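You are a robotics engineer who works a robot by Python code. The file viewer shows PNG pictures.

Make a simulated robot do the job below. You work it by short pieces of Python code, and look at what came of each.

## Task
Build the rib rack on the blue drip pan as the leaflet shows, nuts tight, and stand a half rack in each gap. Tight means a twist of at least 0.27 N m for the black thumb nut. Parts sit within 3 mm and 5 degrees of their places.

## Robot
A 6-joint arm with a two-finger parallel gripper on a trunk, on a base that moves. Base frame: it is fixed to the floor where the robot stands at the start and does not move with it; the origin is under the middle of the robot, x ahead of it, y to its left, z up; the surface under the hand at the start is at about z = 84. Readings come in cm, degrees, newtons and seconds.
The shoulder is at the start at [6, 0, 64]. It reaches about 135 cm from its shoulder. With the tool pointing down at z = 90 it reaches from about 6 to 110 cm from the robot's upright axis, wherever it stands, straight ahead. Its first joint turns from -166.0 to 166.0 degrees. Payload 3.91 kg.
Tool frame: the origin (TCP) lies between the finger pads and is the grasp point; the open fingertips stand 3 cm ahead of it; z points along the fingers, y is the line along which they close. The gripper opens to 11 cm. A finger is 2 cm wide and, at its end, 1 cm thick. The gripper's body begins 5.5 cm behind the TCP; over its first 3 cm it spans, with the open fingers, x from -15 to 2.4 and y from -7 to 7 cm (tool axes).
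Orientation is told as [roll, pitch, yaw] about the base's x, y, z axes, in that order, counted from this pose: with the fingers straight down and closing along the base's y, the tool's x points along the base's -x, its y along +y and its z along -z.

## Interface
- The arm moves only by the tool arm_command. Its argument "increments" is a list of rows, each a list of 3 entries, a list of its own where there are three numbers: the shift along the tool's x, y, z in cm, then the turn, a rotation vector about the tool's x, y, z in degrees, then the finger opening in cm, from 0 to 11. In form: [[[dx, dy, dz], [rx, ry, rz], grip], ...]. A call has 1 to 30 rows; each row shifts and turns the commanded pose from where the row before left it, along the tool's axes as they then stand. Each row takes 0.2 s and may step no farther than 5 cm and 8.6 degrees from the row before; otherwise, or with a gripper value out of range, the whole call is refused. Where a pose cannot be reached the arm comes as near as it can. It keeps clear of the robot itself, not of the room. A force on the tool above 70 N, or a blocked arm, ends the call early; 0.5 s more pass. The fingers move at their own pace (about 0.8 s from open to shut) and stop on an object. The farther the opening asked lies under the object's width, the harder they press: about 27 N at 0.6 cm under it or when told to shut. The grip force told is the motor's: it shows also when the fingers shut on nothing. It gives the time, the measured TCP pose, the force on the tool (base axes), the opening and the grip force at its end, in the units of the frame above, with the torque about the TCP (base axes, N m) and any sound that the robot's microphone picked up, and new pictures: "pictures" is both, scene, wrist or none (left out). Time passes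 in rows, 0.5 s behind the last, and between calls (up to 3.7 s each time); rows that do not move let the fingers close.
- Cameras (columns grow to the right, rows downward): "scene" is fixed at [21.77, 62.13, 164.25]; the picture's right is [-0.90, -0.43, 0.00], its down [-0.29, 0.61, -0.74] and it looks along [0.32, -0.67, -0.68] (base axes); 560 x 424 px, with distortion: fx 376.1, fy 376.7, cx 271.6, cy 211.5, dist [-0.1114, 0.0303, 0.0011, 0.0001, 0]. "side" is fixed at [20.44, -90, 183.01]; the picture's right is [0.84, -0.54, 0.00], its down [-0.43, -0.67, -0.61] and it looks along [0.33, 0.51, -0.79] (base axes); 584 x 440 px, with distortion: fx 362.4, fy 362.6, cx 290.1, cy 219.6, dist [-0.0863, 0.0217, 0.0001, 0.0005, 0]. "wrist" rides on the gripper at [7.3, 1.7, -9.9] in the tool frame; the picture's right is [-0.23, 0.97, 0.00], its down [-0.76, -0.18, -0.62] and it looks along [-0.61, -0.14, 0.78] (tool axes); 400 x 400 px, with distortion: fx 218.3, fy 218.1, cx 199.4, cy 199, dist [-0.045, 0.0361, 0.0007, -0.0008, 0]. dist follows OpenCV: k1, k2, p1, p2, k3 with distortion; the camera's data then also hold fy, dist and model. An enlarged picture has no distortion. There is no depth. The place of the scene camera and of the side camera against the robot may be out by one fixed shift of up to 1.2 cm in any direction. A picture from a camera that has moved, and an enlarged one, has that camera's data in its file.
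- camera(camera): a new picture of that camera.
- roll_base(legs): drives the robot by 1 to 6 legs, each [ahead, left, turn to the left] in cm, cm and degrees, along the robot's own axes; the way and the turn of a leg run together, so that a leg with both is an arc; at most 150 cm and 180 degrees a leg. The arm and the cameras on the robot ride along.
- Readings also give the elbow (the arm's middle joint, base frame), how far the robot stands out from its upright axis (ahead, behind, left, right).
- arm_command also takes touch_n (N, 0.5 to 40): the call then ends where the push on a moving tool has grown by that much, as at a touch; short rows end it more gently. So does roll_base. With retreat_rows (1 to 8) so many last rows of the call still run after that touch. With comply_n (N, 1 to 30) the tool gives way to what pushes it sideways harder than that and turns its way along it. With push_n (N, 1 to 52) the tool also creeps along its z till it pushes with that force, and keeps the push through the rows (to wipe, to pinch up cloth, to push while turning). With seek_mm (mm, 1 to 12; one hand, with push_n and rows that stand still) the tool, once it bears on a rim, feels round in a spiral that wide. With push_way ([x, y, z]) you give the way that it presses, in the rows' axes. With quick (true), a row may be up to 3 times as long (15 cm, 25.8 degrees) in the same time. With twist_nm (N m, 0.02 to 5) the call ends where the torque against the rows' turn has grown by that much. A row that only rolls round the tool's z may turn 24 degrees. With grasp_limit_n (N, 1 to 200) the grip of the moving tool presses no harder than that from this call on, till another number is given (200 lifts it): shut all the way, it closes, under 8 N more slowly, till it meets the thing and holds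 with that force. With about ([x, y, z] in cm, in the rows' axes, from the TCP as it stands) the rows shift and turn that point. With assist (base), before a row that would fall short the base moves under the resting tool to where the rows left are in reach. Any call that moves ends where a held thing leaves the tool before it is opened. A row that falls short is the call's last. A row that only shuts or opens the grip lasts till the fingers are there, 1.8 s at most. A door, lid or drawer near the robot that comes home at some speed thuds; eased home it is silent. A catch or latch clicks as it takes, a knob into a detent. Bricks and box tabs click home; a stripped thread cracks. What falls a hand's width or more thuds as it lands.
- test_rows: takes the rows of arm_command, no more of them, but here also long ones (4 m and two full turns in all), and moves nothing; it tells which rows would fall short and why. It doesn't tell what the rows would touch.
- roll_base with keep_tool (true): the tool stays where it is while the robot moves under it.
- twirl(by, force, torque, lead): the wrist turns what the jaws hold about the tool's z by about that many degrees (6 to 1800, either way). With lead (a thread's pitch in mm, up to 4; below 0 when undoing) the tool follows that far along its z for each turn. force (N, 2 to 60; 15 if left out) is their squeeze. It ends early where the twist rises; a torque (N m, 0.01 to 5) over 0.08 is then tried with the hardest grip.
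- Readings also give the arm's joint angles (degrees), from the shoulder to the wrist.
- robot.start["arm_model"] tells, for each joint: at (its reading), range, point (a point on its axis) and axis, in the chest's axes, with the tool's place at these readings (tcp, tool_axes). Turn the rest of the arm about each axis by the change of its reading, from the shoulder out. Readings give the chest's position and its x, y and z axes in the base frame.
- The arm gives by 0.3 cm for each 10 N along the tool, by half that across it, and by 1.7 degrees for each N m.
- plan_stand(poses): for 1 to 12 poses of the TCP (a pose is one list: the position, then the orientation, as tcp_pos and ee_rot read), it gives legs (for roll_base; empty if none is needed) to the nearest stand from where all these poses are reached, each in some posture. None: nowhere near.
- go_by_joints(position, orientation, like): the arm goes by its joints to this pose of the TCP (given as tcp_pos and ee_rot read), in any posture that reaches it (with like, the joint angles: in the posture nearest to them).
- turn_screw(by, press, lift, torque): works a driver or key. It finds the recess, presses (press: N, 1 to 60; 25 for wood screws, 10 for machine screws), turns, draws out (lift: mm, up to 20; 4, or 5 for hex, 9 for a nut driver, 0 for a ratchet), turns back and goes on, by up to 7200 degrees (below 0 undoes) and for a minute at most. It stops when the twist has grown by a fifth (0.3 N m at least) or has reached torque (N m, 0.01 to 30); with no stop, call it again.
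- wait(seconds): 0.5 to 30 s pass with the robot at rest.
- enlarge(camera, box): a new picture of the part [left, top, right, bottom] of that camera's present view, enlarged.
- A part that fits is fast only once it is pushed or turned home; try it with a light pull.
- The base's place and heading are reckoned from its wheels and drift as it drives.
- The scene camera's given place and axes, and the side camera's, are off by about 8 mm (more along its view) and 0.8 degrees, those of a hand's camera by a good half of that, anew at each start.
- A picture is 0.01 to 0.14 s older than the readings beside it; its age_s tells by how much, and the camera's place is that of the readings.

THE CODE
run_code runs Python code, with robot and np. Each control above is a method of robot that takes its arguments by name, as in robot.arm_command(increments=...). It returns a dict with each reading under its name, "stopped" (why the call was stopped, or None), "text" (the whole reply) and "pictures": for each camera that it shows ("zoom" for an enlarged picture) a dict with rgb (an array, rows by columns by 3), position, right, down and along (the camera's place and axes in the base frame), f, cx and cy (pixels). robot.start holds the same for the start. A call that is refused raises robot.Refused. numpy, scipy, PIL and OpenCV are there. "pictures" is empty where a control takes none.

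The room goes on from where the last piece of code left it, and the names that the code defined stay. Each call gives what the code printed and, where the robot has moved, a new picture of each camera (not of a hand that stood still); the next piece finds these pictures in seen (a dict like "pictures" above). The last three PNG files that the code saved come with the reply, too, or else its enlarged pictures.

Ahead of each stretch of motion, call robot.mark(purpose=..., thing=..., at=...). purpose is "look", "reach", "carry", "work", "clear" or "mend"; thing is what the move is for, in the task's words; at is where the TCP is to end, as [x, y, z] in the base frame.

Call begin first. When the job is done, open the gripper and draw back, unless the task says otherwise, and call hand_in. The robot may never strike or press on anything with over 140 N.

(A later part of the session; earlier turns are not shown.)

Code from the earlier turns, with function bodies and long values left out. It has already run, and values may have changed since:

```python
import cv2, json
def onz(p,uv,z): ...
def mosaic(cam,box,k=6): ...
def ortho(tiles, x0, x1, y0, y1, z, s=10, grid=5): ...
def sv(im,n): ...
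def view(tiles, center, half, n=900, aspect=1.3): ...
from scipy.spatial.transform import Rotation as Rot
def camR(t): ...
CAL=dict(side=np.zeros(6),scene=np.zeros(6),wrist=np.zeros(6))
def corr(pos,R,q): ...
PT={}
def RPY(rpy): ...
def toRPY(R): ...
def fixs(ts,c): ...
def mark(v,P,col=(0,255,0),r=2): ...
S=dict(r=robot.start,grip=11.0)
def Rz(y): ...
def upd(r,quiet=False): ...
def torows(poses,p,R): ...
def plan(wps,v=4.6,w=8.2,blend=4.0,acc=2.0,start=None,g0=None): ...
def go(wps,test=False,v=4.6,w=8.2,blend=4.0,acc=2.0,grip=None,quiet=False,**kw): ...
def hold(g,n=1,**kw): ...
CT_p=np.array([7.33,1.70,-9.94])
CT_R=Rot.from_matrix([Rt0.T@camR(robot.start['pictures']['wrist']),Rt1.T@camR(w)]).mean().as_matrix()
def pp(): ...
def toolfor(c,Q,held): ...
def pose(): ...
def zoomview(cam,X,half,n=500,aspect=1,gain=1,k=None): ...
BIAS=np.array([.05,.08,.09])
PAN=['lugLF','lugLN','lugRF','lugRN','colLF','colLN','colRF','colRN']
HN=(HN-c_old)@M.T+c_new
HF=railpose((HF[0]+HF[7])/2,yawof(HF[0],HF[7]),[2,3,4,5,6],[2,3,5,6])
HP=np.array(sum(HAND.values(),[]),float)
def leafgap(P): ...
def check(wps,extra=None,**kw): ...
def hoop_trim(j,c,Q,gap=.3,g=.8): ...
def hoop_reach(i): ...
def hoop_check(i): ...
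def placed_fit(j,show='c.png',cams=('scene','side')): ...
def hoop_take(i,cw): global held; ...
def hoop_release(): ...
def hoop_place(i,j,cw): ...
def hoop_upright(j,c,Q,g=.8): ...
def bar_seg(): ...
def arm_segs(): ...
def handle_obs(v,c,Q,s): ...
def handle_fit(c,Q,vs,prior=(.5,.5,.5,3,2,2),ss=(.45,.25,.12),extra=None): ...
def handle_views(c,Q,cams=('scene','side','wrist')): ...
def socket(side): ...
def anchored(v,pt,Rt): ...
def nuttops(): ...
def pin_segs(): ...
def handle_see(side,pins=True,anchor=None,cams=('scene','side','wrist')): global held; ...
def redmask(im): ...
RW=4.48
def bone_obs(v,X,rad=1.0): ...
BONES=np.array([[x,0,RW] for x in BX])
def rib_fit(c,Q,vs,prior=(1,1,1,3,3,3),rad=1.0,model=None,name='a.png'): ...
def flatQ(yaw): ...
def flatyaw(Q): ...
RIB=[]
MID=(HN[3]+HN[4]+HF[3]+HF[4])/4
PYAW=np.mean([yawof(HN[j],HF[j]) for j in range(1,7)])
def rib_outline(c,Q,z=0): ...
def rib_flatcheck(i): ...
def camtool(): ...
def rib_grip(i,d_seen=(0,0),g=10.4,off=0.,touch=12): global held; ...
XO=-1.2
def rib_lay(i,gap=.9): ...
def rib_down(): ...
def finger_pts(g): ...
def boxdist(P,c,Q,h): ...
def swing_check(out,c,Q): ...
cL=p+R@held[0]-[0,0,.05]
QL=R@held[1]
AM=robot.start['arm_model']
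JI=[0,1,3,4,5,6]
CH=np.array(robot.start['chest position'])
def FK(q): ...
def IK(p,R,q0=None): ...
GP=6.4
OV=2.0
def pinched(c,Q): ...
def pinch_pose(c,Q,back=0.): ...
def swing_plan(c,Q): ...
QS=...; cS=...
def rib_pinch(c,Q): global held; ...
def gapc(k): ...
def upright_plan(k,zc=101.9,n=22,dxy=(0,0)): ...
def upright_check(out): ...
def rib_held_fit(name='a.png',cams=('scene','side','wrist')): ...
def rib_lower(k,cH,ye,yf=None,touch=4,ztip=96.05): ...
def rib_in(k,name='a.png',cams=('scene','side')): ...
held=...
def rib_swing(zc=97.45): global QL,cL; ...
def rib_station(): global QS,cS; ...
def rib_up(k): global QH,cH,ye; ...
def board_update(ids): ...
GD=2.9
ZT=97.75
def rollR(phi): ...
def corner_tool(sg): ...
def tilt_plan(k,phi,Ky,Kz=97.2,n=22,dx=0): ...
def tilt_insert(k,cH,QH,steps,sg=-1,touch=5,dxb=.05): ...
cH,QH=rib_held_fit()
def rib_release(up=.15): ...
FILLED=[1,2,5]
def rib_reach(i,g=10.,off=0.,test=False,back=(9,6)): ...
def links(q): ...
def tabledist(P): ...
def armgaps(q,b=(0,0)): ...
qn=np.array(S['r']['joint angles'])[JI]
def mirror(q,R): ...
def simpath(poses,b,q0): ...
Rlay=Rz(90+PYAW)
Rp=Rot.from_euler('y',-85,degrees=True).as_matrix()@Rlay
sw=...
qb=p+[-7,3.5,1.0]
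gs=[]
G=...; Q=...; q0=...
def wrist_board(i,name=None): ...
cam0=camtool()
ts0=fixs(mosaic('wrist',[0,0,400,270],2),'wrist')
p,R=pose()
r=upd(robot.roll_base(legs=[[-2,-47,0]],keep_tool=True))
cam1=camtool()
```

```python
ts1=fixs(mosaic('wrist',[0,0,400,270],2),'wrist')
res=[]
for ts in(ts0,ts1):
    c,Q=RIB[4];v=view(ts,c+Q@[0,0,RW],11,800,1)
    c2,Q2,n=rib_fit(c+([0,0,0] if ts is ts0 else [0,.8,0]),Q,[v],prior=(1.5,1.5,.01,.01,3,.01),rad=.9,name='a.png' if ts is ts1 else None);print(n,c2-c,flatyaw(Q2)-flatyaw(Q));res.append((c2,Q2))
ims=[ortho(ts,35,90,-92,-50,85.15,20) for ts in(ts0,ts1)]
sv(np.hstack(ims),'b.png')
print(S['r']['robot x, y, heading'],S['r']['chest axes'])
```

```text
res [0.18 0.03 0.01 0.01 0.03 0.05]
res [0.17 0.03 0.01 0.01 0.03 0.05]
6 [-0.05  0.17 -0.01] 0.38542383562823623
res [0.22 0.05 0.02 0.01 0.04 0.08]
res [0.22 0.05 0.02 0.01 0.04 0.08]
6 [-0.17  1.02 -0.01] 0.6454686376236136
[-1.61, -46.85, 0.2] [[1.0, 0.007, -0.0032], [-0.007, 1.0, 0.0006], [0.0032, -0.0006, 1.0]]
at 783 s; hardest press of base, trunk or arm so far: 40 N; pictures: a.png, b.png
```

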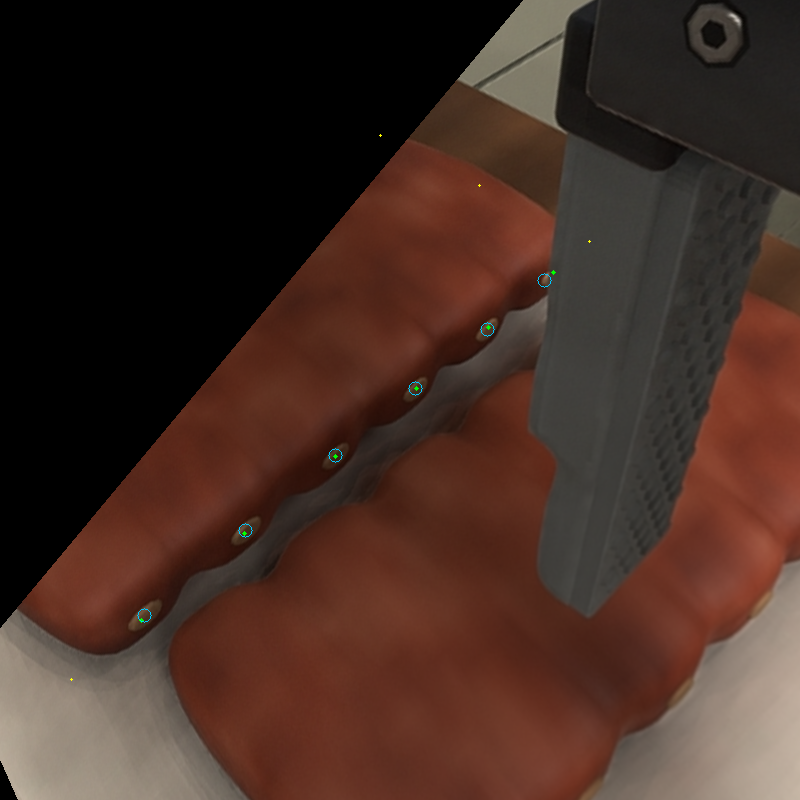

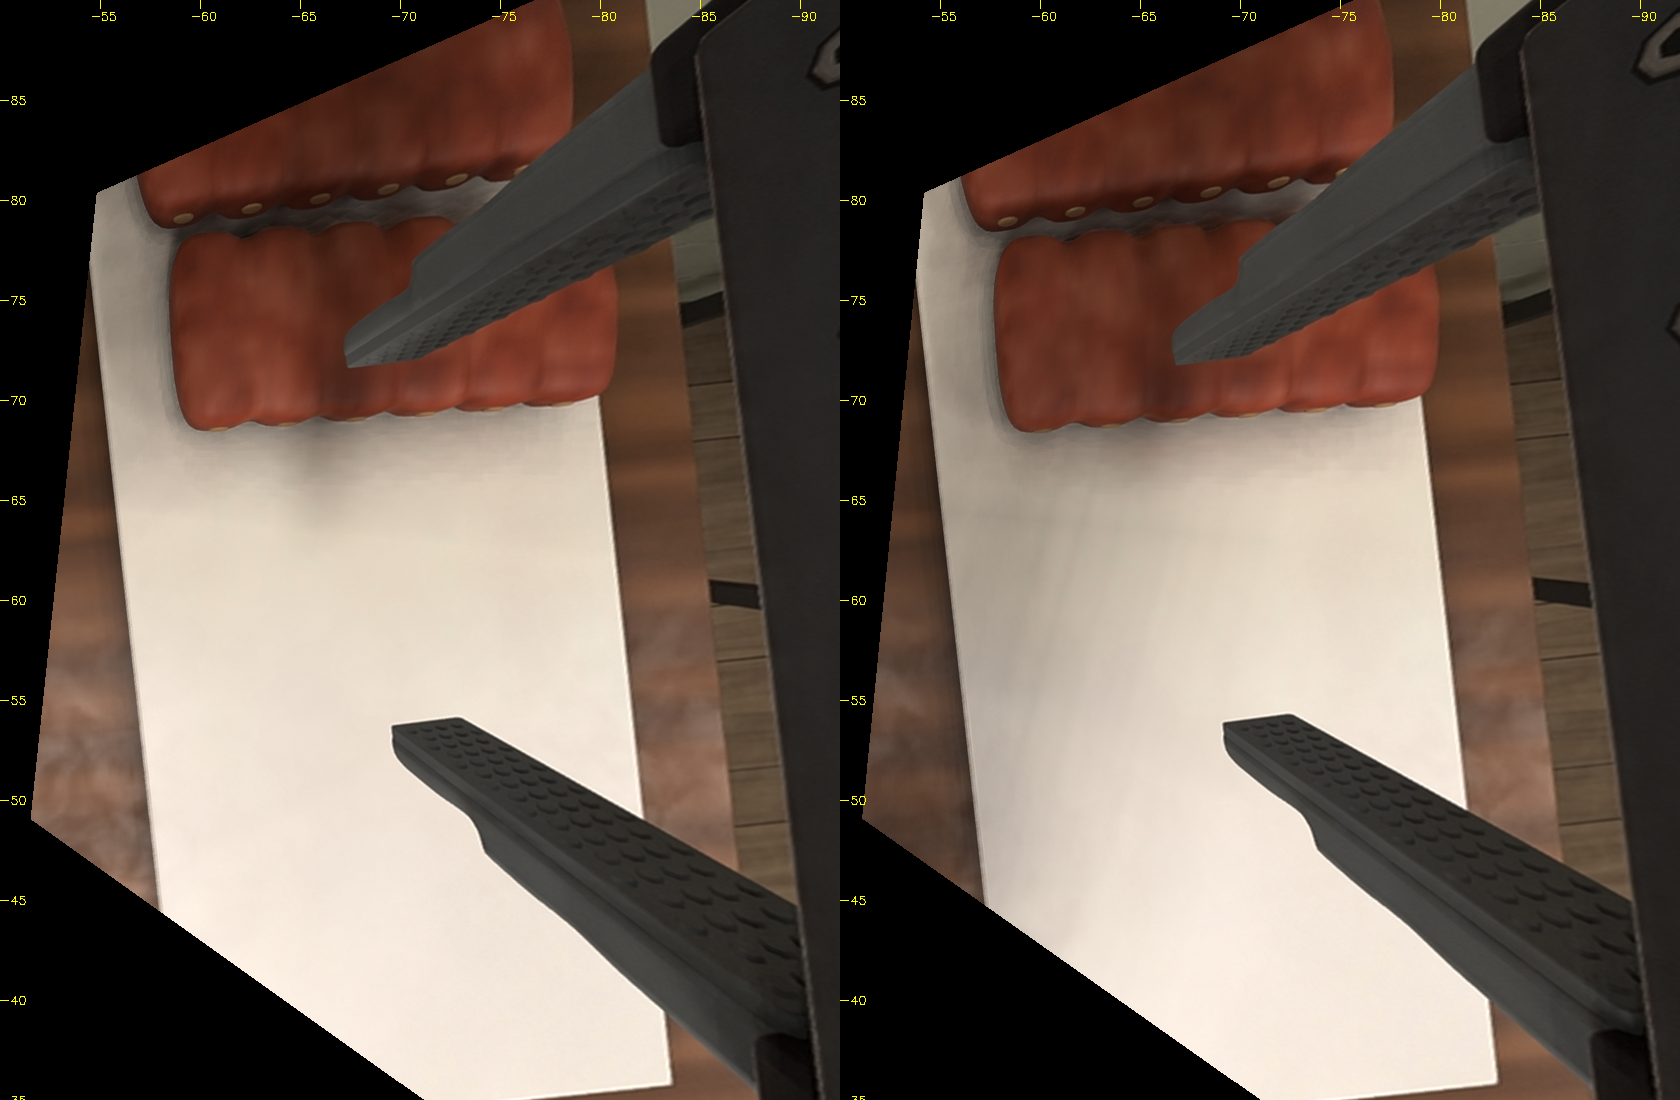

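```python
DR=dict(c=np.array([65.,-68,0]),d=np.array([-.05,.8,0]),th=.25)
def undrift(p,R):
    M=Rot.from_euler('z',-DR['th'],degrees=True).as_matrix();return M@(np.array(p)-DR['c']-DR['d'])+DR['c'],M@R
def toolfromcam(cp,cR):
    R=cR@CT_R.T;return undrift(cp-R@CT_p,R)
def fix(t,c):
    t=dict(t);p,R=corr(t['position'],camR(t),CAL[c])
    if c=='wrist':p,R=undrift(p,R)
    t.update(position=p,right=R[:,0],down=R[:,1],along=R[:,2]);return t
def pose():
    if S.get('pr') is not S['r']:
        w=robot.camera(camera='wrist')['pictures']['wrist'];a,A=toolfromcam(w['position'],camR(w))
        b,B=undrift(np.array(S['r']['tcp_pos']),RPY(S['r']['ee_rot']))
        S['pose']=((a+b)/2,Rot.from_matrix([A,B]).mean().as_matrix());S['pr']=S['r']
    return S['pose'][0].copy(),S['pose'][1].copy()
S['pr']=None; pp(); wrist_board(4)
BB=undrift(np.array(S['r']['chest position']),np.eye(3))[0]-CH;BB=BB[:2];print(BB)
def armcheck(out):
    Q,G=simpath([(o[0],o[1]) for o in out],BB,np.array(S['r']['joint angles'])[JI]);g=G.min(0)
    print('arm gaps (table, rack, fore table, fore rack, leaflet)',g,'joints end',Q[-1],'j4max %.1f'%Q[:,2].max());return g.min()>8.5
c,Q=RIB[3];Rg=Rz(flatyaw(Q)-90);q=c+[0,0,GD]-BIAS+Q[:,2]*.15;g=9.9
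wps=[(q+[0,0,6],Rg,g),(q+[0,0,2.4],Rg,g)];kw=dict(v=3,blend=3,acc=2);gp=check(wps,**kw);rows,out=plan(wps,**kw)
if armcheck(out) and min(gp[:2])>5:
    robot.mark(purpose='reach',thing='half rack',at=[float(x) for x in q])
    r=go(wps,**kw);pp();tw=rib_flatcheck(3)
```

```text
pose [ 63.72 -63.73  98.52] [  0.     0.32 -82.74]
res [0.22 0.05 0.02 0.01 0.04 0.08]
res [0.22 0.05 0.02 0.01 0.04 0.08]
wrist sees 4 6 [-0.1   0.12 -0.01] 0.3767657297289482
[ -1.58 -47.42]
7 rows; leaflet gap 13.7 wall gap 21.8 hand low 97.5
arm gaps (table, rack, fore table, fore rack, leaflet) [16.7  16.55 28.61 29.62 25.88] joints end [17.06 12.83 90.9   0.02 76.37 68.88] j4max 96.4
t 784.7 p [72.89, -67.65, 92.28] rot [0.0, 0.2, -85.4] F [0.0, -0.3, -0.6] T [0.02, 0.0, 0.0] gap 9.85 0.0 j [17.3, 12.4, 0.0, 90.5, 0.1, 77.0, 68.6] stop None ["joints allow a turn about the tool's z of: [100.0, -240.0]", 'hardest press of base, trunk or arm so far: 40 N', 'stops so far: 2, the hardest at 107 N']
pose [ 73.   -68.59  92.27] [ -0.06   0.19 -85.74]
res [0.   0.   0.01 0.08 0.01 0.02]
res [0.   0.   0.01 0.08 0.01 0.02]
side sees 6 [ 73.24 -68.31  86.75] 4.092486660053391 moved [-0.    0.02 -0.  ]
at 785 s; hardest press of base, trunk or arm so far: 40 N; pictures: scene, wrist, side, a.png
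```

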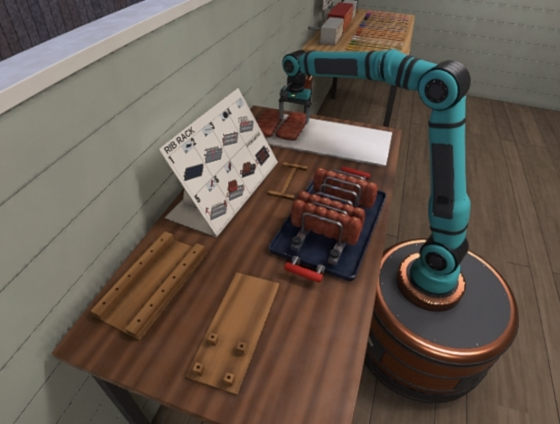

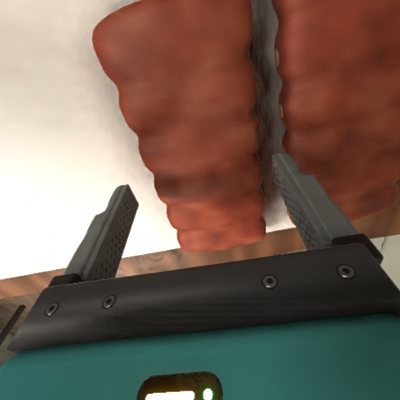

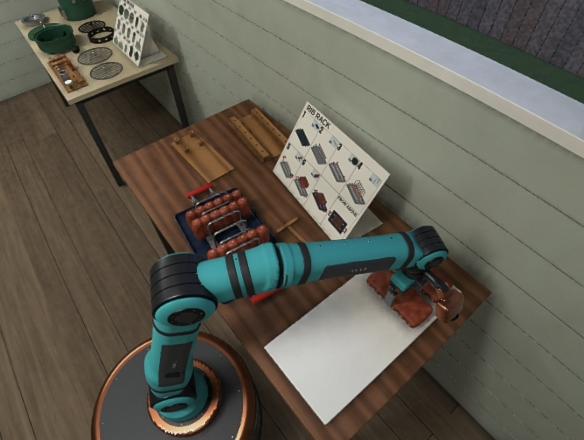

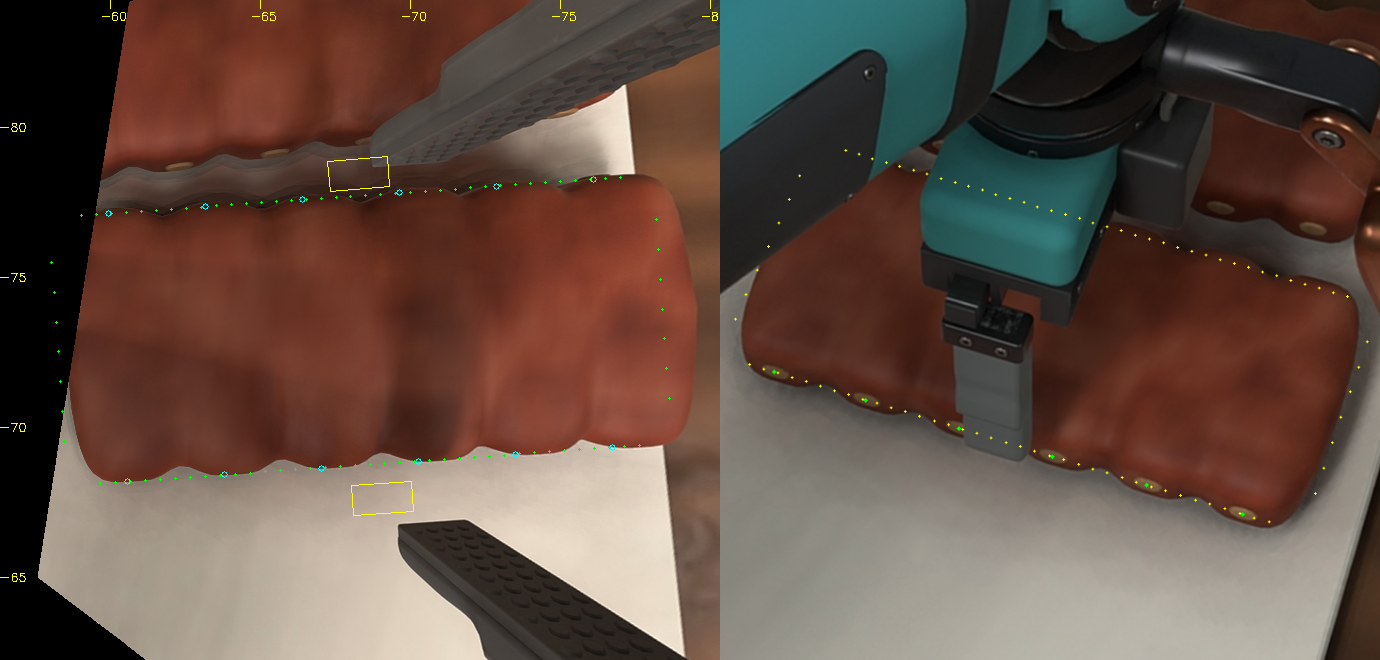

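```python
RP=np.diag([-1.,1,-1])
def swing_plan(c,Q):
    p,R=pose();g0=10.6;s=1;piv0=p+R@[0,s*g0/2,3];qe,Rend=pinch_pose(c,Q,OV+1.2)
    piv1=qe+Rend@[0,s*GP/2,3]
    rv=Rot.from_matrix(R.T@Rend).as_rotvec();n=13;k=np.arange(n)+.5;sp=np.minimum(1,np.minimum(k,n-k)/2.2);ts=np.cumsum(sp)/sp.sum();out=[]
    for t in ts:
        Rt=R@Rot.from_rotvec(rv*t).as_matrix();g=np.interp(t,[0,.45,1],[g0,g0,GP])
        piv=piv0+(piv1-piv0)*t+Q[:,2]*.7*np.sin(np.pi*t*t)+np.array([0,0,1.6])*np.sin(np.pi*t**.55)
        out.append((piv+Rt@[0,-s*g/2,-3],Rt,g))
    return out
def rib_lay2(half,gap=1.0,test=False):
    global held
    held=(held[0],Rz(90).T@flatQ(0))
    p,R=pose();cT=MID*[1,1,0]+[XO,0,ZT+gap];q,Rq=toolfor(cT-BIAS,flatQ(PYAW),held);zt=q[2]+1.6
    if half: wps=[(p+[-.5,0,6.5],R,0),([54,-58,zt],Rz(0),0),([41.5,-32,zt],Rz(82),0),([q[0],q[1],zt],Rq,0),(q,Rq,0)];kw=dict(v=4.2,w=8.3,blend=[3,8,4,1.4],acc=2.6)
    else: wps=[(p+[-.5,0,6.5],R,0),([56,-58,zt],Rq,0),([q[0],q[1],zt],Rq,0),(q,Rq,0)];kw=dict(v=4.2,blend=[3,10,1.4],acc=3.2)
    ex=np.array([held[0]+held[1]@[x,y,z] for x in(-10,10) for y in(-1.7,1.7) for z in(-4.5,4.5)])
    gp=check(wps,ex,**kw);rows,out=plan(wps,**kw);low=min([P[2] for qq,RR,_ in out for P in qq+ex@RR.T if P[1]>-37]);print('lowest over rack',low)
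    ok=armcheck(out);t=robot.test_rows(increments=rows[:30])['text'];print(t)
    if test or min(gp[:2])<5 or low<96.6 or not ok or 'every row' not in t or len(rows)>30:print('NOT RUN');return False
    robot.mark(purpose='carry',thing='half rack onto the rack, to take it anew by its thickness',at=[float(q[0]),float(q[1]),float(q[2]-gap)])
    r=go(wps,**kw);pp();return not r['stopped']
if rib_grip(3,(0,-.15),g=9.9,off=-.1,touch=8) and 8.8<S['r']['finger_gap']<9.2:
    ok=rib_lay2(True);print(ok,S['r']['wrist_force'])
```

```text
t 787.7 p [73.12, -67.49, 89.35] rot [-0.1, -0.1, -85.4] F [-0.6, 0.3, 0.1] T [-0.15, -0.09, -0.02] gap 8.96 27.4 j [17.0, 12.9, 0.0, 93.0, -0.1, 74.0, 68.9] stop None ['mean force: [0.08, 0.12, 0.3]', "joints allow a turn about the tool's z of: [100.0, -240.0]", 'hardest press of base, trunk or arm so far: 40 N', 'stops so far: 2, the hardest at 107 N']
held [-0.28  0.    2.69]
27 rows; leaflet gap 11.5 wall gap 21.7 hand low 95.6
lowest over rack 96.96
arm gaps (table, rack, fore table, fore rack, leaflet) [16.55 16.38 26.81 22.45 25.6 ] joints end [-34.13 -15.86 111.25   0.08  84.67 -55.15] j4max 111.6
every row is in reach
t 794.2 p [39.93, -22.06, 101.6] rot [-0.2, -0.2, 89.2] F [-1.0, 0.6, -4.8] T [0.02, 0.06, 0.04] gap 8.96 26.7 j [-34.3, -15.8, 0.0, 110.7, 0.0, 84.8, -54.4] stop None ["joints allow a turn about the tool's z of: [220.0, -110.0]", 'hardest press of base, trunk or arm so far: 40 N', 'stops so far: 2, the hardest at 107 N']
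pose [ 40.12 -22.75 101.56] [-0.1  -0.11 89.  ]
True [-1.0, 0.6, -4.8]
at 794 s; hardest press of base, trunk or arm so far: 40 N; pictures: scene, wrist, side
```

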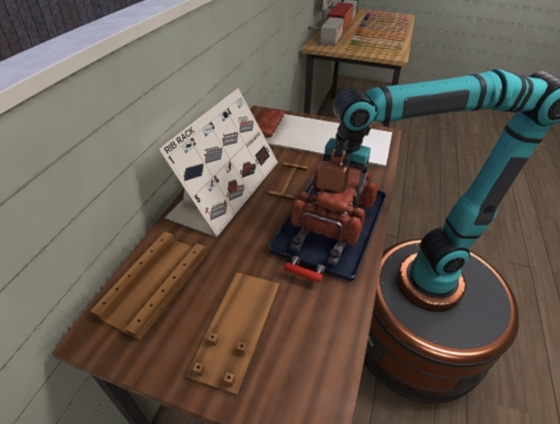

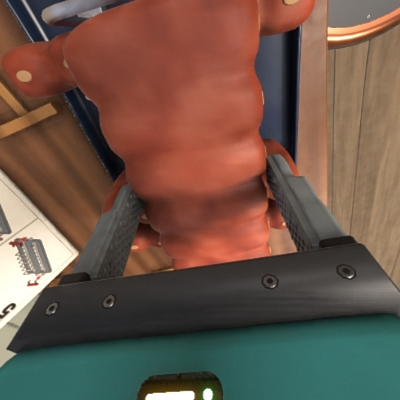

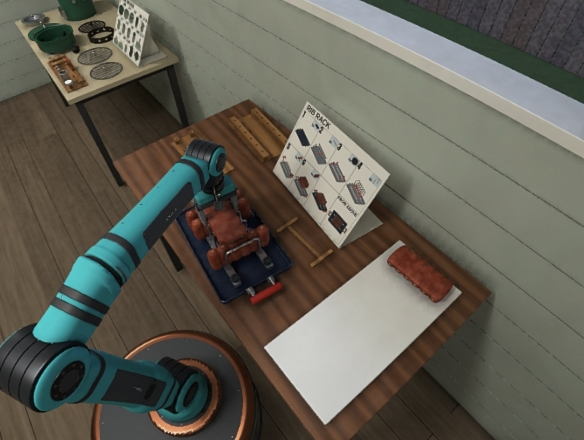

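```python
c5=gapc(5)*[1,1,0]+[-.18,.13,91.6];Q5=Rot.from_euler('z',-1.15,degrees=True).as_matrix()
v=view(fixs(mosaic('wrist',[0,0,400,200],2),'wrist'),c5+[0,0,4.5],13,900,1)
for b in BONES:
    m=bone_obs(v,c5+Q5@b,1.0)
    if m:print(b[0],onz(v,m['uv'],96.08)-(c5+Q5@b),m['a'])
mark(v,[c5+Q5@b for b in BONES]);p,R=pose();c=p+R@held[0]+BIAS;Q=R@held[1];print('expected',c)
vs=[zoomview(cam,c,12,n=600) for cam in('scene','side')]
for u in vs:mark(u,[c+Q@b for b in BONES]);mark(u,rib_outline(c,Q),(255,255,0),1)
sv(np.hstack([cv2.resize(v['rgb'],(600,600))]+[u['rgb'] for u in vs]),'a.png')
```

```text
-8.1125 [0.26 0.15 0.  ] 0.2087998466447136
4.8675 [ 0.33 -0.09  0.  ] 0.07755369596536954
8.1125 [-0.1  -0.07  0.  ] 0.5521930508641403
expected [ 40.18 -22.39  98.96]
at 794 s; hardest press of base, trunk or arm so far: 40 N; pictures: a.png
```

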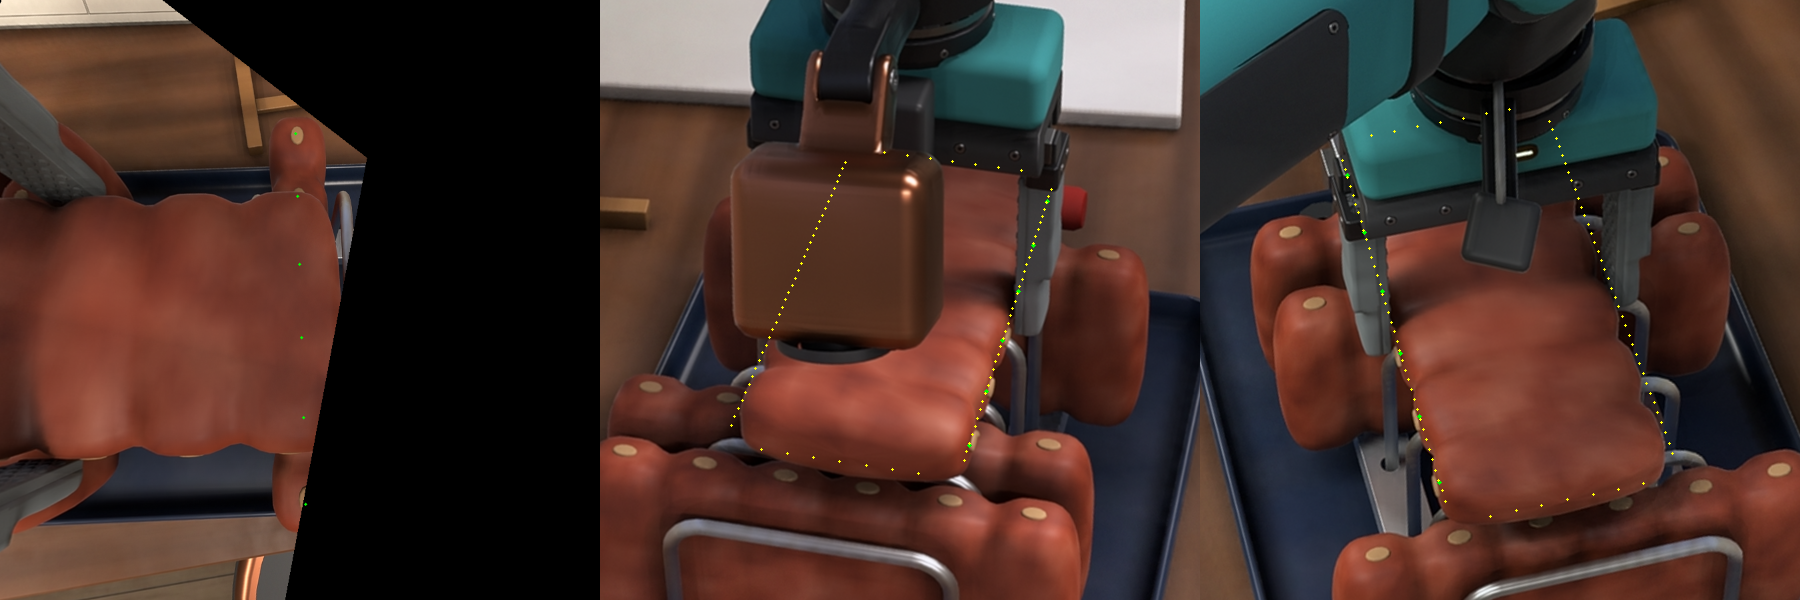

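```python
def rib_swing(zc=97.62):
    global cL,QL
    p,R=pose();cL=p+R@held[0];cL[2]=zc;QL=flatQ(flatyaw(R@held[1]))
    out=swing_plan(cL,QL);d=swing_check(out,cL,QL);print('clear',d)
    dd=[min(boxdist(q+np.vstack([HP,finger_pts(g)])@Rt.T,gapc(k)*[1,1,0]+[0,0,91.6],Rz(PYAW)@RP.T,np.array([10.1,1.7,4.5])).min() for k in FILLED) for q,Rt,g in out];print('to standing',np.array(dd))
    ok=armcheck(out);t=robot.test_rows(increments=torows(out,p,R))['text'];print(t)
    if 'every row' not in t or d.min()<.45 or min(dd)<.6 or not ok:return False
    robot.mark(purpose='clear',thing='half rack on the rack',at=[float(x) for x in p])
    S['grip']=10.6;upd(robot.arm_command(increments=[[[0,0,0],[0,0,0],10.6]]),True)
    robot.mark(purpose='reach',thing='half rack by its thickness',at=[float(x) for x in pinch_pose(cL,QL)[0]])
    out=swing_plan(cL,QL);r=upd(robot.arm_command(increments=torows(out,*pose())));S['grip']=GP;pp();return not r['stopped']
def rib_station():
    global cS,QS
    v=zoomview('wrist',cL+QL@[0,0,RW],11,n=800)
    cS,QS,n=rib_fit(cL+[.1,0,.15],QL,[v],prior=(.6,.6,.6,.3,2,2),rad=1.0,name='a.png');print(n,cS,cS-cL,flatyaw(QS),QS)
r=rib_down();p,R=pose();print('expected',p+R@held[0]+BIAS)
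if r['stopped'] and rib_swing(): rib_station()
```

```text
t 796.2 p [39.8, -22.25, 100.44] rot [-0.2, -0.2, 89.2] F [0.6, -0.1, -5.2] T [0.14, 0.0, 0.02] gap 8.96 27.4 j [-34.1, -15.8, 0.0, 112.0, 0.0, 83.6, -54.7] stop stopped in row 8: the force on the tool changed by as much as was asked; the commanded pose now lies on the row's line, as far along as the tool got ["joints allow a turn about the tool's z of: [220.0, -110.0]", 'hardest press of base, trunk or arm so far: 40 N', 'stops so far: 2, the hardest at 107 N', "stopped in row 8: the force on the tool changed by as much as was asked; the commanded pose now lies on the row's line, as far along as the tool got"]
pose [ 40.04 -22.98 100.35] [-0.11 -0.11 88.96]
down 1.2152678306654252
expected [ 40.1  -22.61  97.74]
clear [0.75 0.79 0.95 1.07 0.94 0.89 1.14 1.37 1.52 1.59 1.52 1.46 1.48]
to standing [2.52 2.76 2.75 2.57 2.31 2.02 1.78 1.64 1.6  1.57 1.54 1.53 1.52]
arm gaps (table, rack, fore table, fore rack, leaflet) [24.39 27.38 21.53 19.78 41.3 ] joints end [-74.81 -30.58 143.34 -90.74  75.    22.27] j4max 143.3
every row is in reach
t 800.5 p [31.46, -21.92, 98.67] rot [-85.0, 0.0, 89.3] F [-0.1, -0.7, 0.3] T [0.02, 0.02, -0.01] gap 6.39 0.0 j [-74.6, -30.5, 0.0, 143.3, -90.9, 75.0, 22.3] stop None ["joints allow a turn about the tool's z of: [150.0, -190.0]", 'hardest press of base, trunk or arm so far: 40 N', 'stops so far: 2, the hardest at 107 N']
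pose [ 31.64 -22.57  98.65] [-85.02   0.05  88.99]
res [0. 0. 0. 0. 0. 0.]
res [0. 0. 0. 0. 0. 0.]
6 [ 40.41 -22.79  97.76] [ 0.37 -0.1   0.14] -1.0193480552784677 [[ 0.02  0.   -1.  ]
 [ 1.    0.    0.02]
 [ 0.   -1.   -0.  ]]
at 801 s; hardest press of base, trunk or arm so far: 40 N; pictures: scene, wrist, side, a.png
```

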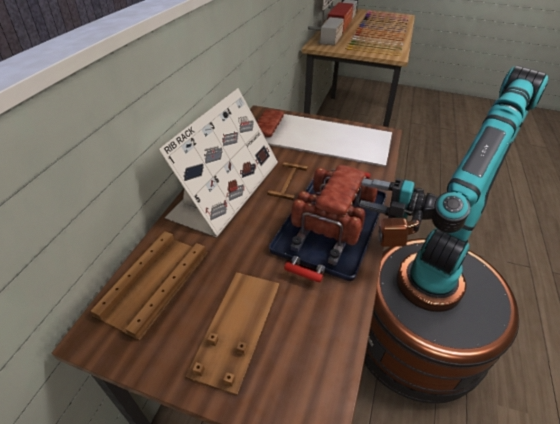

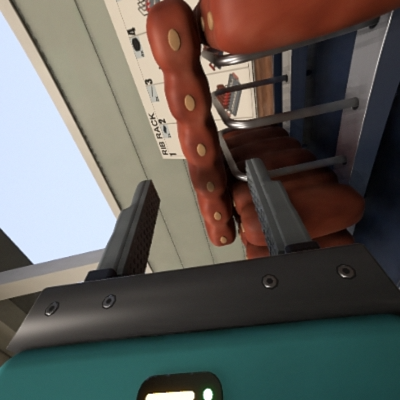

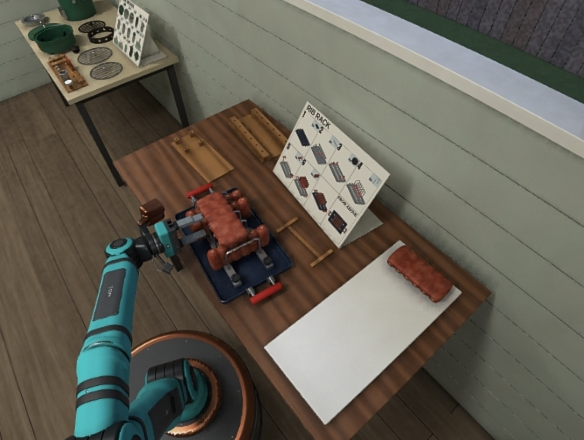

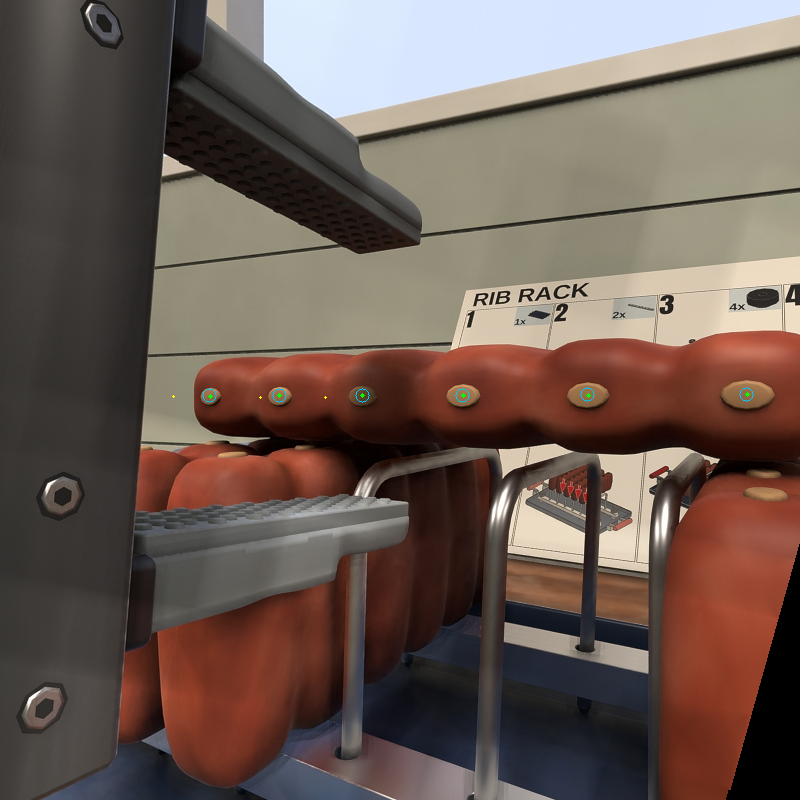

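```python
def tilt_plan(k,phi,Ky,Kz=97.2,n=22,dx=0):
    p,R=pose();c0=p+R@held[0];Rf=rollR(phi);K=np.array([gapc(k)[0]+dx,Ky,Kz])-BIAS
    c1=K-Rf@corner_tool(-np.sign(phi))+Rf@held[0]
    R1=Rot.from_euler('z',90,degrees=True).as_matrix()@Rf;rv=Rot.from_matrix(R.T@R1).as_rotvec();out=[]
    w=np.minimum(1,np.minimum(np.arange(40)+.5,39.5-np.arange(40))/8);cw=np.r_[0,np.cumsum(w)]/w.sum()
    sm=lambda t,a,b:np.interp(np.clip((t-a)/(b-a),0,1),np.linspace(0,1,41),cw)
    for t in (np.arange(n)+1)/n:
        b=sm(t,.06,.9);a=sm(t,.18,1.0)
        Rt=Rot.from_euler('z',-90*a,degrees=True).as_matrix()@R@Rot.from_rotvec(rv*b).as_matrix()
        s=sm(t,.16,1.0);c=c0+(c1-c0)*[s,s,0];c[2]=c0[2]+(103.2-c0[2])*sm(t,-.03,.36)+(c1[2]-103.2)*sm(t,.62,1.0)
        out.append((c-Rt@held[0],Rt,0.))
    return out
def rib_pinch(c,Q,dy=0.):
    global held
    a,A=camtool();p,R=pose();t,Rt=pinch_pose(c,Q);d=t-a+[0,dy,0];print('d',d)
    wps=[(p+d,R,GP)];rows,out=plan(wps,v=1.3,acc=1.5)
    tt=robot.test_rows(increments=rows)['text'];print(tt)
    if 'every row' not in tt:return False
    r=go(wps,v=1.3,acc=1.5,touch_n=8)
    if r['stopped']:return False
    a,A=camtool();print('off target',a-t)
    hold(0);a,A=camtool()
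    held=(np.array([(A.T@(c-a))[0],0,RW-OV+3-(A.T@(a-t))[2]]),RP.T.copy());print('held',held[0]);return True
def tilt_go(k,phi,Ky):
    global cH,QH
    out=tilt_plan(k,phi,Ky,n=22);rows,ok=upright_check(out);print(toRPY(out[-1][1]),out[-1][0])
    if ok and armcheck(out) and max(np.linalg.norm(r_[1]) for r_ in rows)<8.6:
        robot.mark(purpose='carry',thing='half rack into gap %d'%k,at=[float(gapc(k)[0]),float(gapc(k)[1]),99.0])
        r=upd(robot.arm_command(increments=rows));pp();cH,QH=rib_held_fit();rib_held_fit(name=None,cams=('scene','side'))
        for j in (k,k+1):placed_fit(j,show='h%d.png'%j)
if rib_pinch(cS,QS,-.08) and 3.0<S['r']['finger_gap']<3.4: tilt_go(4,-15,-25.95)
```

```text
d [ 3.53 -0.22 -0.03]
every row is in reach
t 802.5 p [34.87, -21.97, 98.65] rot [-85.0, 0.0, 89.3] F [0.7, 0.1, -0.8] T [-0.02, -0.02, 0.01] gap 6.39 0.1 j [-67.3, -29.3, 0.0, 142.6, -94.0, 68.3, 23.1] stop None ["joints allow a turn about the tool's z of: [150.0, -190.0]", 'hardest press of base, trunk or arm so far: 40 N', 'stops so far: 2, the hardest at 107 N']
off target [0.03 0.04 0.15]
t 803.3 p [34.96, -22.0, 98.74] rot [-85.0, 0.0, 89.2] F [0.6, -0.4, 0.0] T [-0.03, -0.09, -0.05] gap 3.19 26.7 j [-67.2, -29.3, 0.0, 142.6, -94.1, 68.2, 23.1] stop None ['mean force: [-0.05, -0.27, -0.11]', "joints allow a turn about the tool's z of: [150.0, -190.0]", 'hardest press of base, trunk or arm so far: 40 N', 'stops so far: 2, the hardest at 107 N']
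held [-0.02  0.    5.26]
rib low [96.75 97.44 98.05 98.56 98.99 99.39 99.68 99.58 99.33 99.11 98.91 98.75 98.61 98.5  98.32 98.09 97.89 97.7  97.51 97.32 97.14 97.08]
leaf 22.325522356136315 hand low [ 93.8   94.58  95.6   96.88  98.43 100.14 101.73 102.93 103.94 104.96 105.96 106.94 107.9  108.81 109.6  110.25 110.75 111.02 111.08 110.94 110.77
 110.71]
steps 1.1514240281167403 7.815988449916764
every row is in reach
[-15.     0.    -0.74] [ 41.15 -25.05 106.95]
arm gaps (table, rack, fore table, fore rack, leaflet) [24.07 26.55 19.89 16.19 41.43] joints end [-36.73 -12.86 103.68 -11.9   98.29  36.67] j4max 142.2
t 808.8 p [40.69, -24.17, 106.99] rot [-15.1, 0.1, -0.5] F [-0.2, -0.4, -4.2] T [0.06, 0.02, 0.01] gap 3.18 26.8 j [-37.0, -13.0, 0.0, 103.5, -12.2, 98.6, 37.0] stop None ["joints allow a turn about the tool's z of: [130.0, -200.0]", 'hardest press of base, trunk or arm so far: 40 N', 'stops so far: 2, the hardest at 107 N']
pose [ 41.02 -24.91 107.01] [-15.16   0.03  -0.68]
res [0.03 0.03 0.03 0.04 0.04 0.02 0.04 0.05 0.16 0.05 0.05 0.11 0.07 0.05 0.06 0.06]
res [0.03 0.03 0.03 0.04 0.04 0.02 0.04 0.05 0.16 0.05 0.05 0.11 0.07 0.05 0.06 0.06]
expected [ 41.13 -26.34 102.  ] [-15.22  -0.04  -0.61] seen [ 40.96 -26.32 101.79] [-15.28   0.02  -0.45] 16
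res [0.02 0.01 0.01 0.02 0.02 0.   0.02 0.03 0.19 0.02 0.02]
res [0.02 0.01 0.01 0.02 0.02 0.   0.02 0.03 0.19 0.02 0.02]
expected [ 41.13 -26.34 102.  ] [-15.22  -0.04  -0.61] seen [ 40.93 -26.27 101.75] [-15.31   0.03  -0.41] 11
placed 4 [ 41.21 -25.53  95.32] [ 5.32 -0.19 -0.74] top off [-0.01 -0.64  8.21]
placed 5 [ 41.16 -29.19  95.41] [-0.25 -0.02 -0.4 ] top off [-0.02  0.    8.3 ]
at 809 s; hardest press of base, trunk or arm so far: 40 N; pictures: scene, wrist, side, a.png, h4.png, h5.png
```

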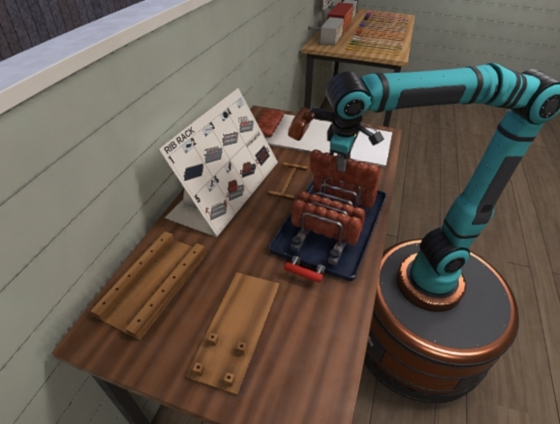

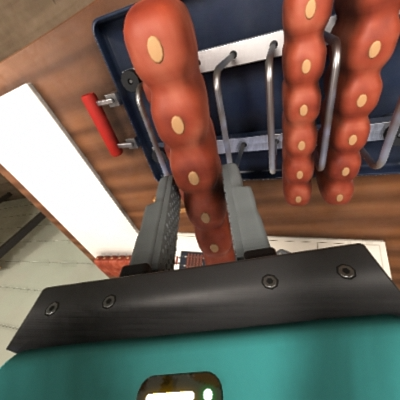

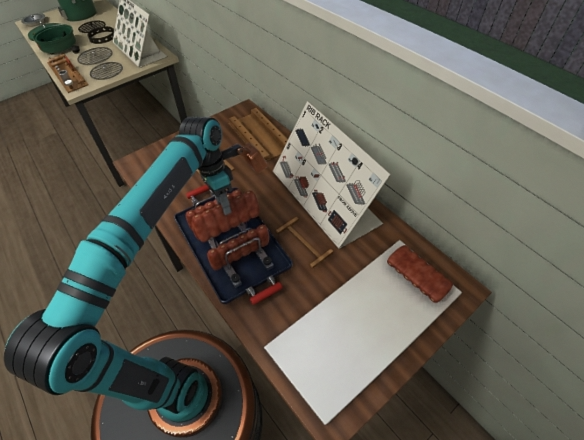

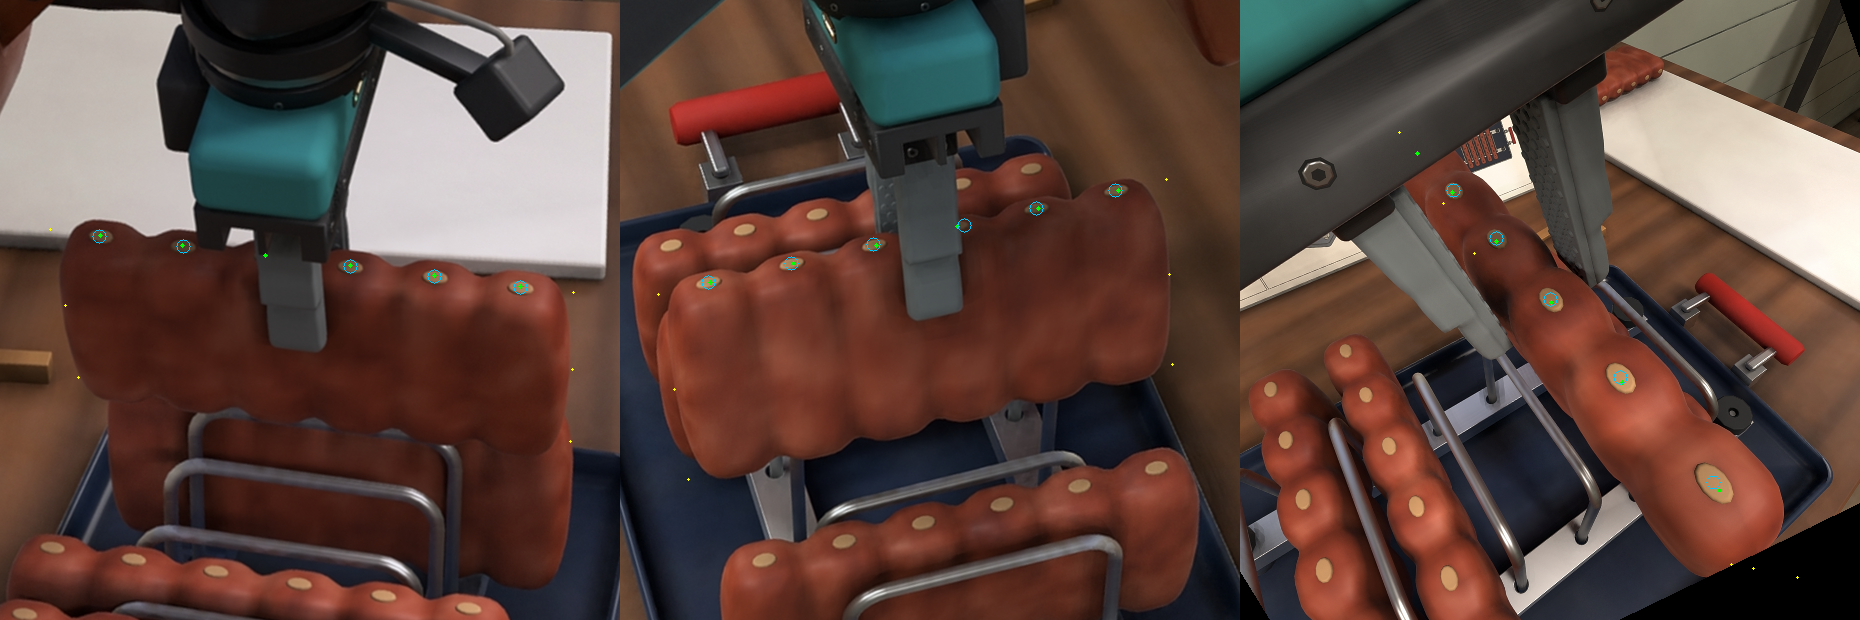

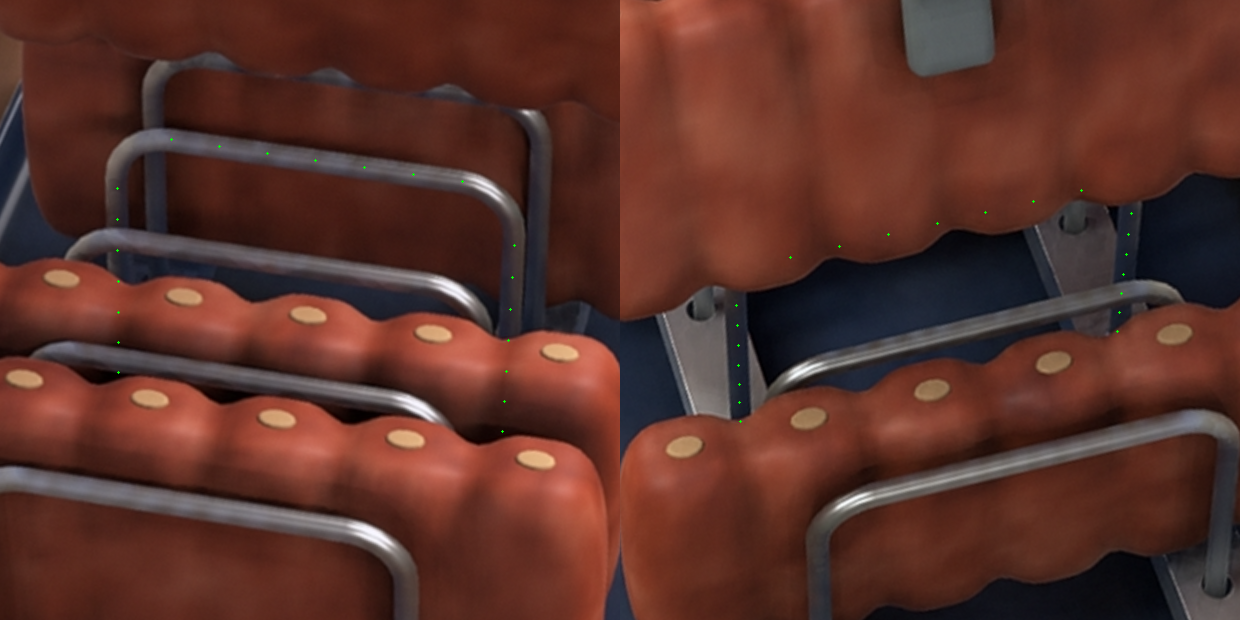

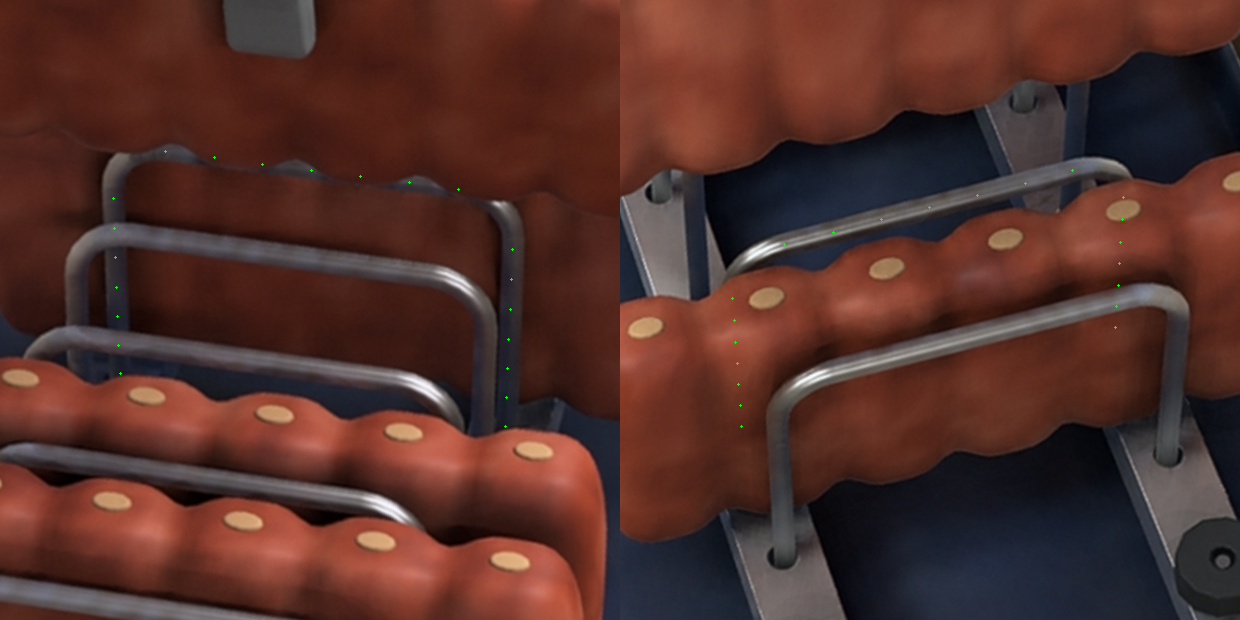

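```python
def tilt_insert(k,cH,QH,steps,sg=-1,touch=5,dxb=.0,ztip=96.2):
    p,R=pose();up=QH[:,2];side=QH[:,1]*np.sign(QH[1,1]);K0=cH+side*sg*1.6-up*4.5;phi0=np.degrees(np.arctan2(-up[1],up[2]));print('K',K0,'phi',phi0)
    Kt=R.T@(K0-BIAS-p);ax=Rz(PYAW)@[-1,0,0];wps=[]
    for Ky,Kz,phi in steps:
        Rt=Rot.from_rotvec(ax*np.radians(phi-phi0)).as_matrix()@R
        K=np.array([gapc(k)[0]+dxb,Ky,Kz if Kz else 0.])-BIAS;q=K-Rt@Kt
        if not Kz:q[2]=ztip+3-BIAS[2]
        wps.append((q,Rt,0))
    rows,out=plan(wps,v=.55,w=2.5,acc=1,blend=.3);print(len(rows),'rows',wps[-1][0],toRPY(wps[-1][1]))
    r=go(wps,v=.55,w=2.5,acc=1,blend=.3,touch_n=touch);pp();return r
cH,QH=rib_held_fit(name=None,cams=('scene','side'))
r=tilt_insert(4,cH,QH,[(-25.91,96.2,-15),(-25.88,95.35,-15),(-25.4,95.2,-13),(-25.4,94.2,-7),(-25.42,92.5,-2),(-25.43,None,0)],sg=1,dxb=-.03)
rib_held_fit();cH,QH=rib_held_fit(name=None,cams=('scene','side'));print('off',cH-gapc(4))
```

```text
res [0.02 0.01 0.01 0.02 0.01 0.01 0.02 0.03 0.19 0.03 0.03]
res [0.02 0.01 0.01 0.02 0.01 0.01 0.02 0.03 0.19 0.03 0.03]
expected [ 41.13 -26.34 102.  ] [-15.22  -0.04  -0.61] seen [ 40.93 -26.28 101.75] [-15.31   0.03  -0.44] 11
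K [ 40.93 -25.92  96.99] phi -15.308063066178661
18 rows [ 41.23 -27.13  99.11] [ 0.15  0.01 -0.68]
t 813.1 p [40.99, -26.61, 98.85] rot [0.0, 0.2, -0.4] F [0.5, 0.6, -4.0] T [0.01, 0.0, 0.03] gap 3.18 26.7 j [-28.3, -17.0, 0.0, 114.4, 0.0, 82.6, 29.1] stop None ["joints allow a turn about the tool's z of: [140.0, -200.0]", 'hardest press of base, trunk or arm so far: 40 N', 'stops so far: 2, the hardest at 107 N']
pose [ 41.26 -27.3   98.86] [ 0.01  0.2  -0.61]
res [0.02 0.03 0.02 0.18 0.03 0.04 0.05 0.05 0.05 0.04 0.04 0.15 0.1  0.06 0.04 0.04]
res [0.02 0.03 0.02 0.18 0.03 0.04 0.05 0.05 0.05 0.04 0.03 0.15 0.1  0.06 0.04 0.04]
expected [ 41.3  -27.29  93.65] [ 0.03  0.21 -0.56] seen [ 41.09 -27.31  93.53] [ 0.05  0.05 -0.69] 16
res [0.01 0.01 0.   0.2  0.01 0.02 0.01 0.02 0.03 0.03 0.02]
res [0.01 0.01 0.   0.2  0.01 0.02 0.01 0.02 0.03 0.03 0.02]
expected [ 41.3  -27.29  93.65] [ 0.03  0.21 -0.56] seen [ 41.08 -27.36  93.52] [ 0.08 -0.02 -0.51] 11
off [-0.13 -0.32  6.4 ]
at 813 s; hardest press of base, trunk or arm so far: 40 N; pictures: scene, wrist, side, a.png
```

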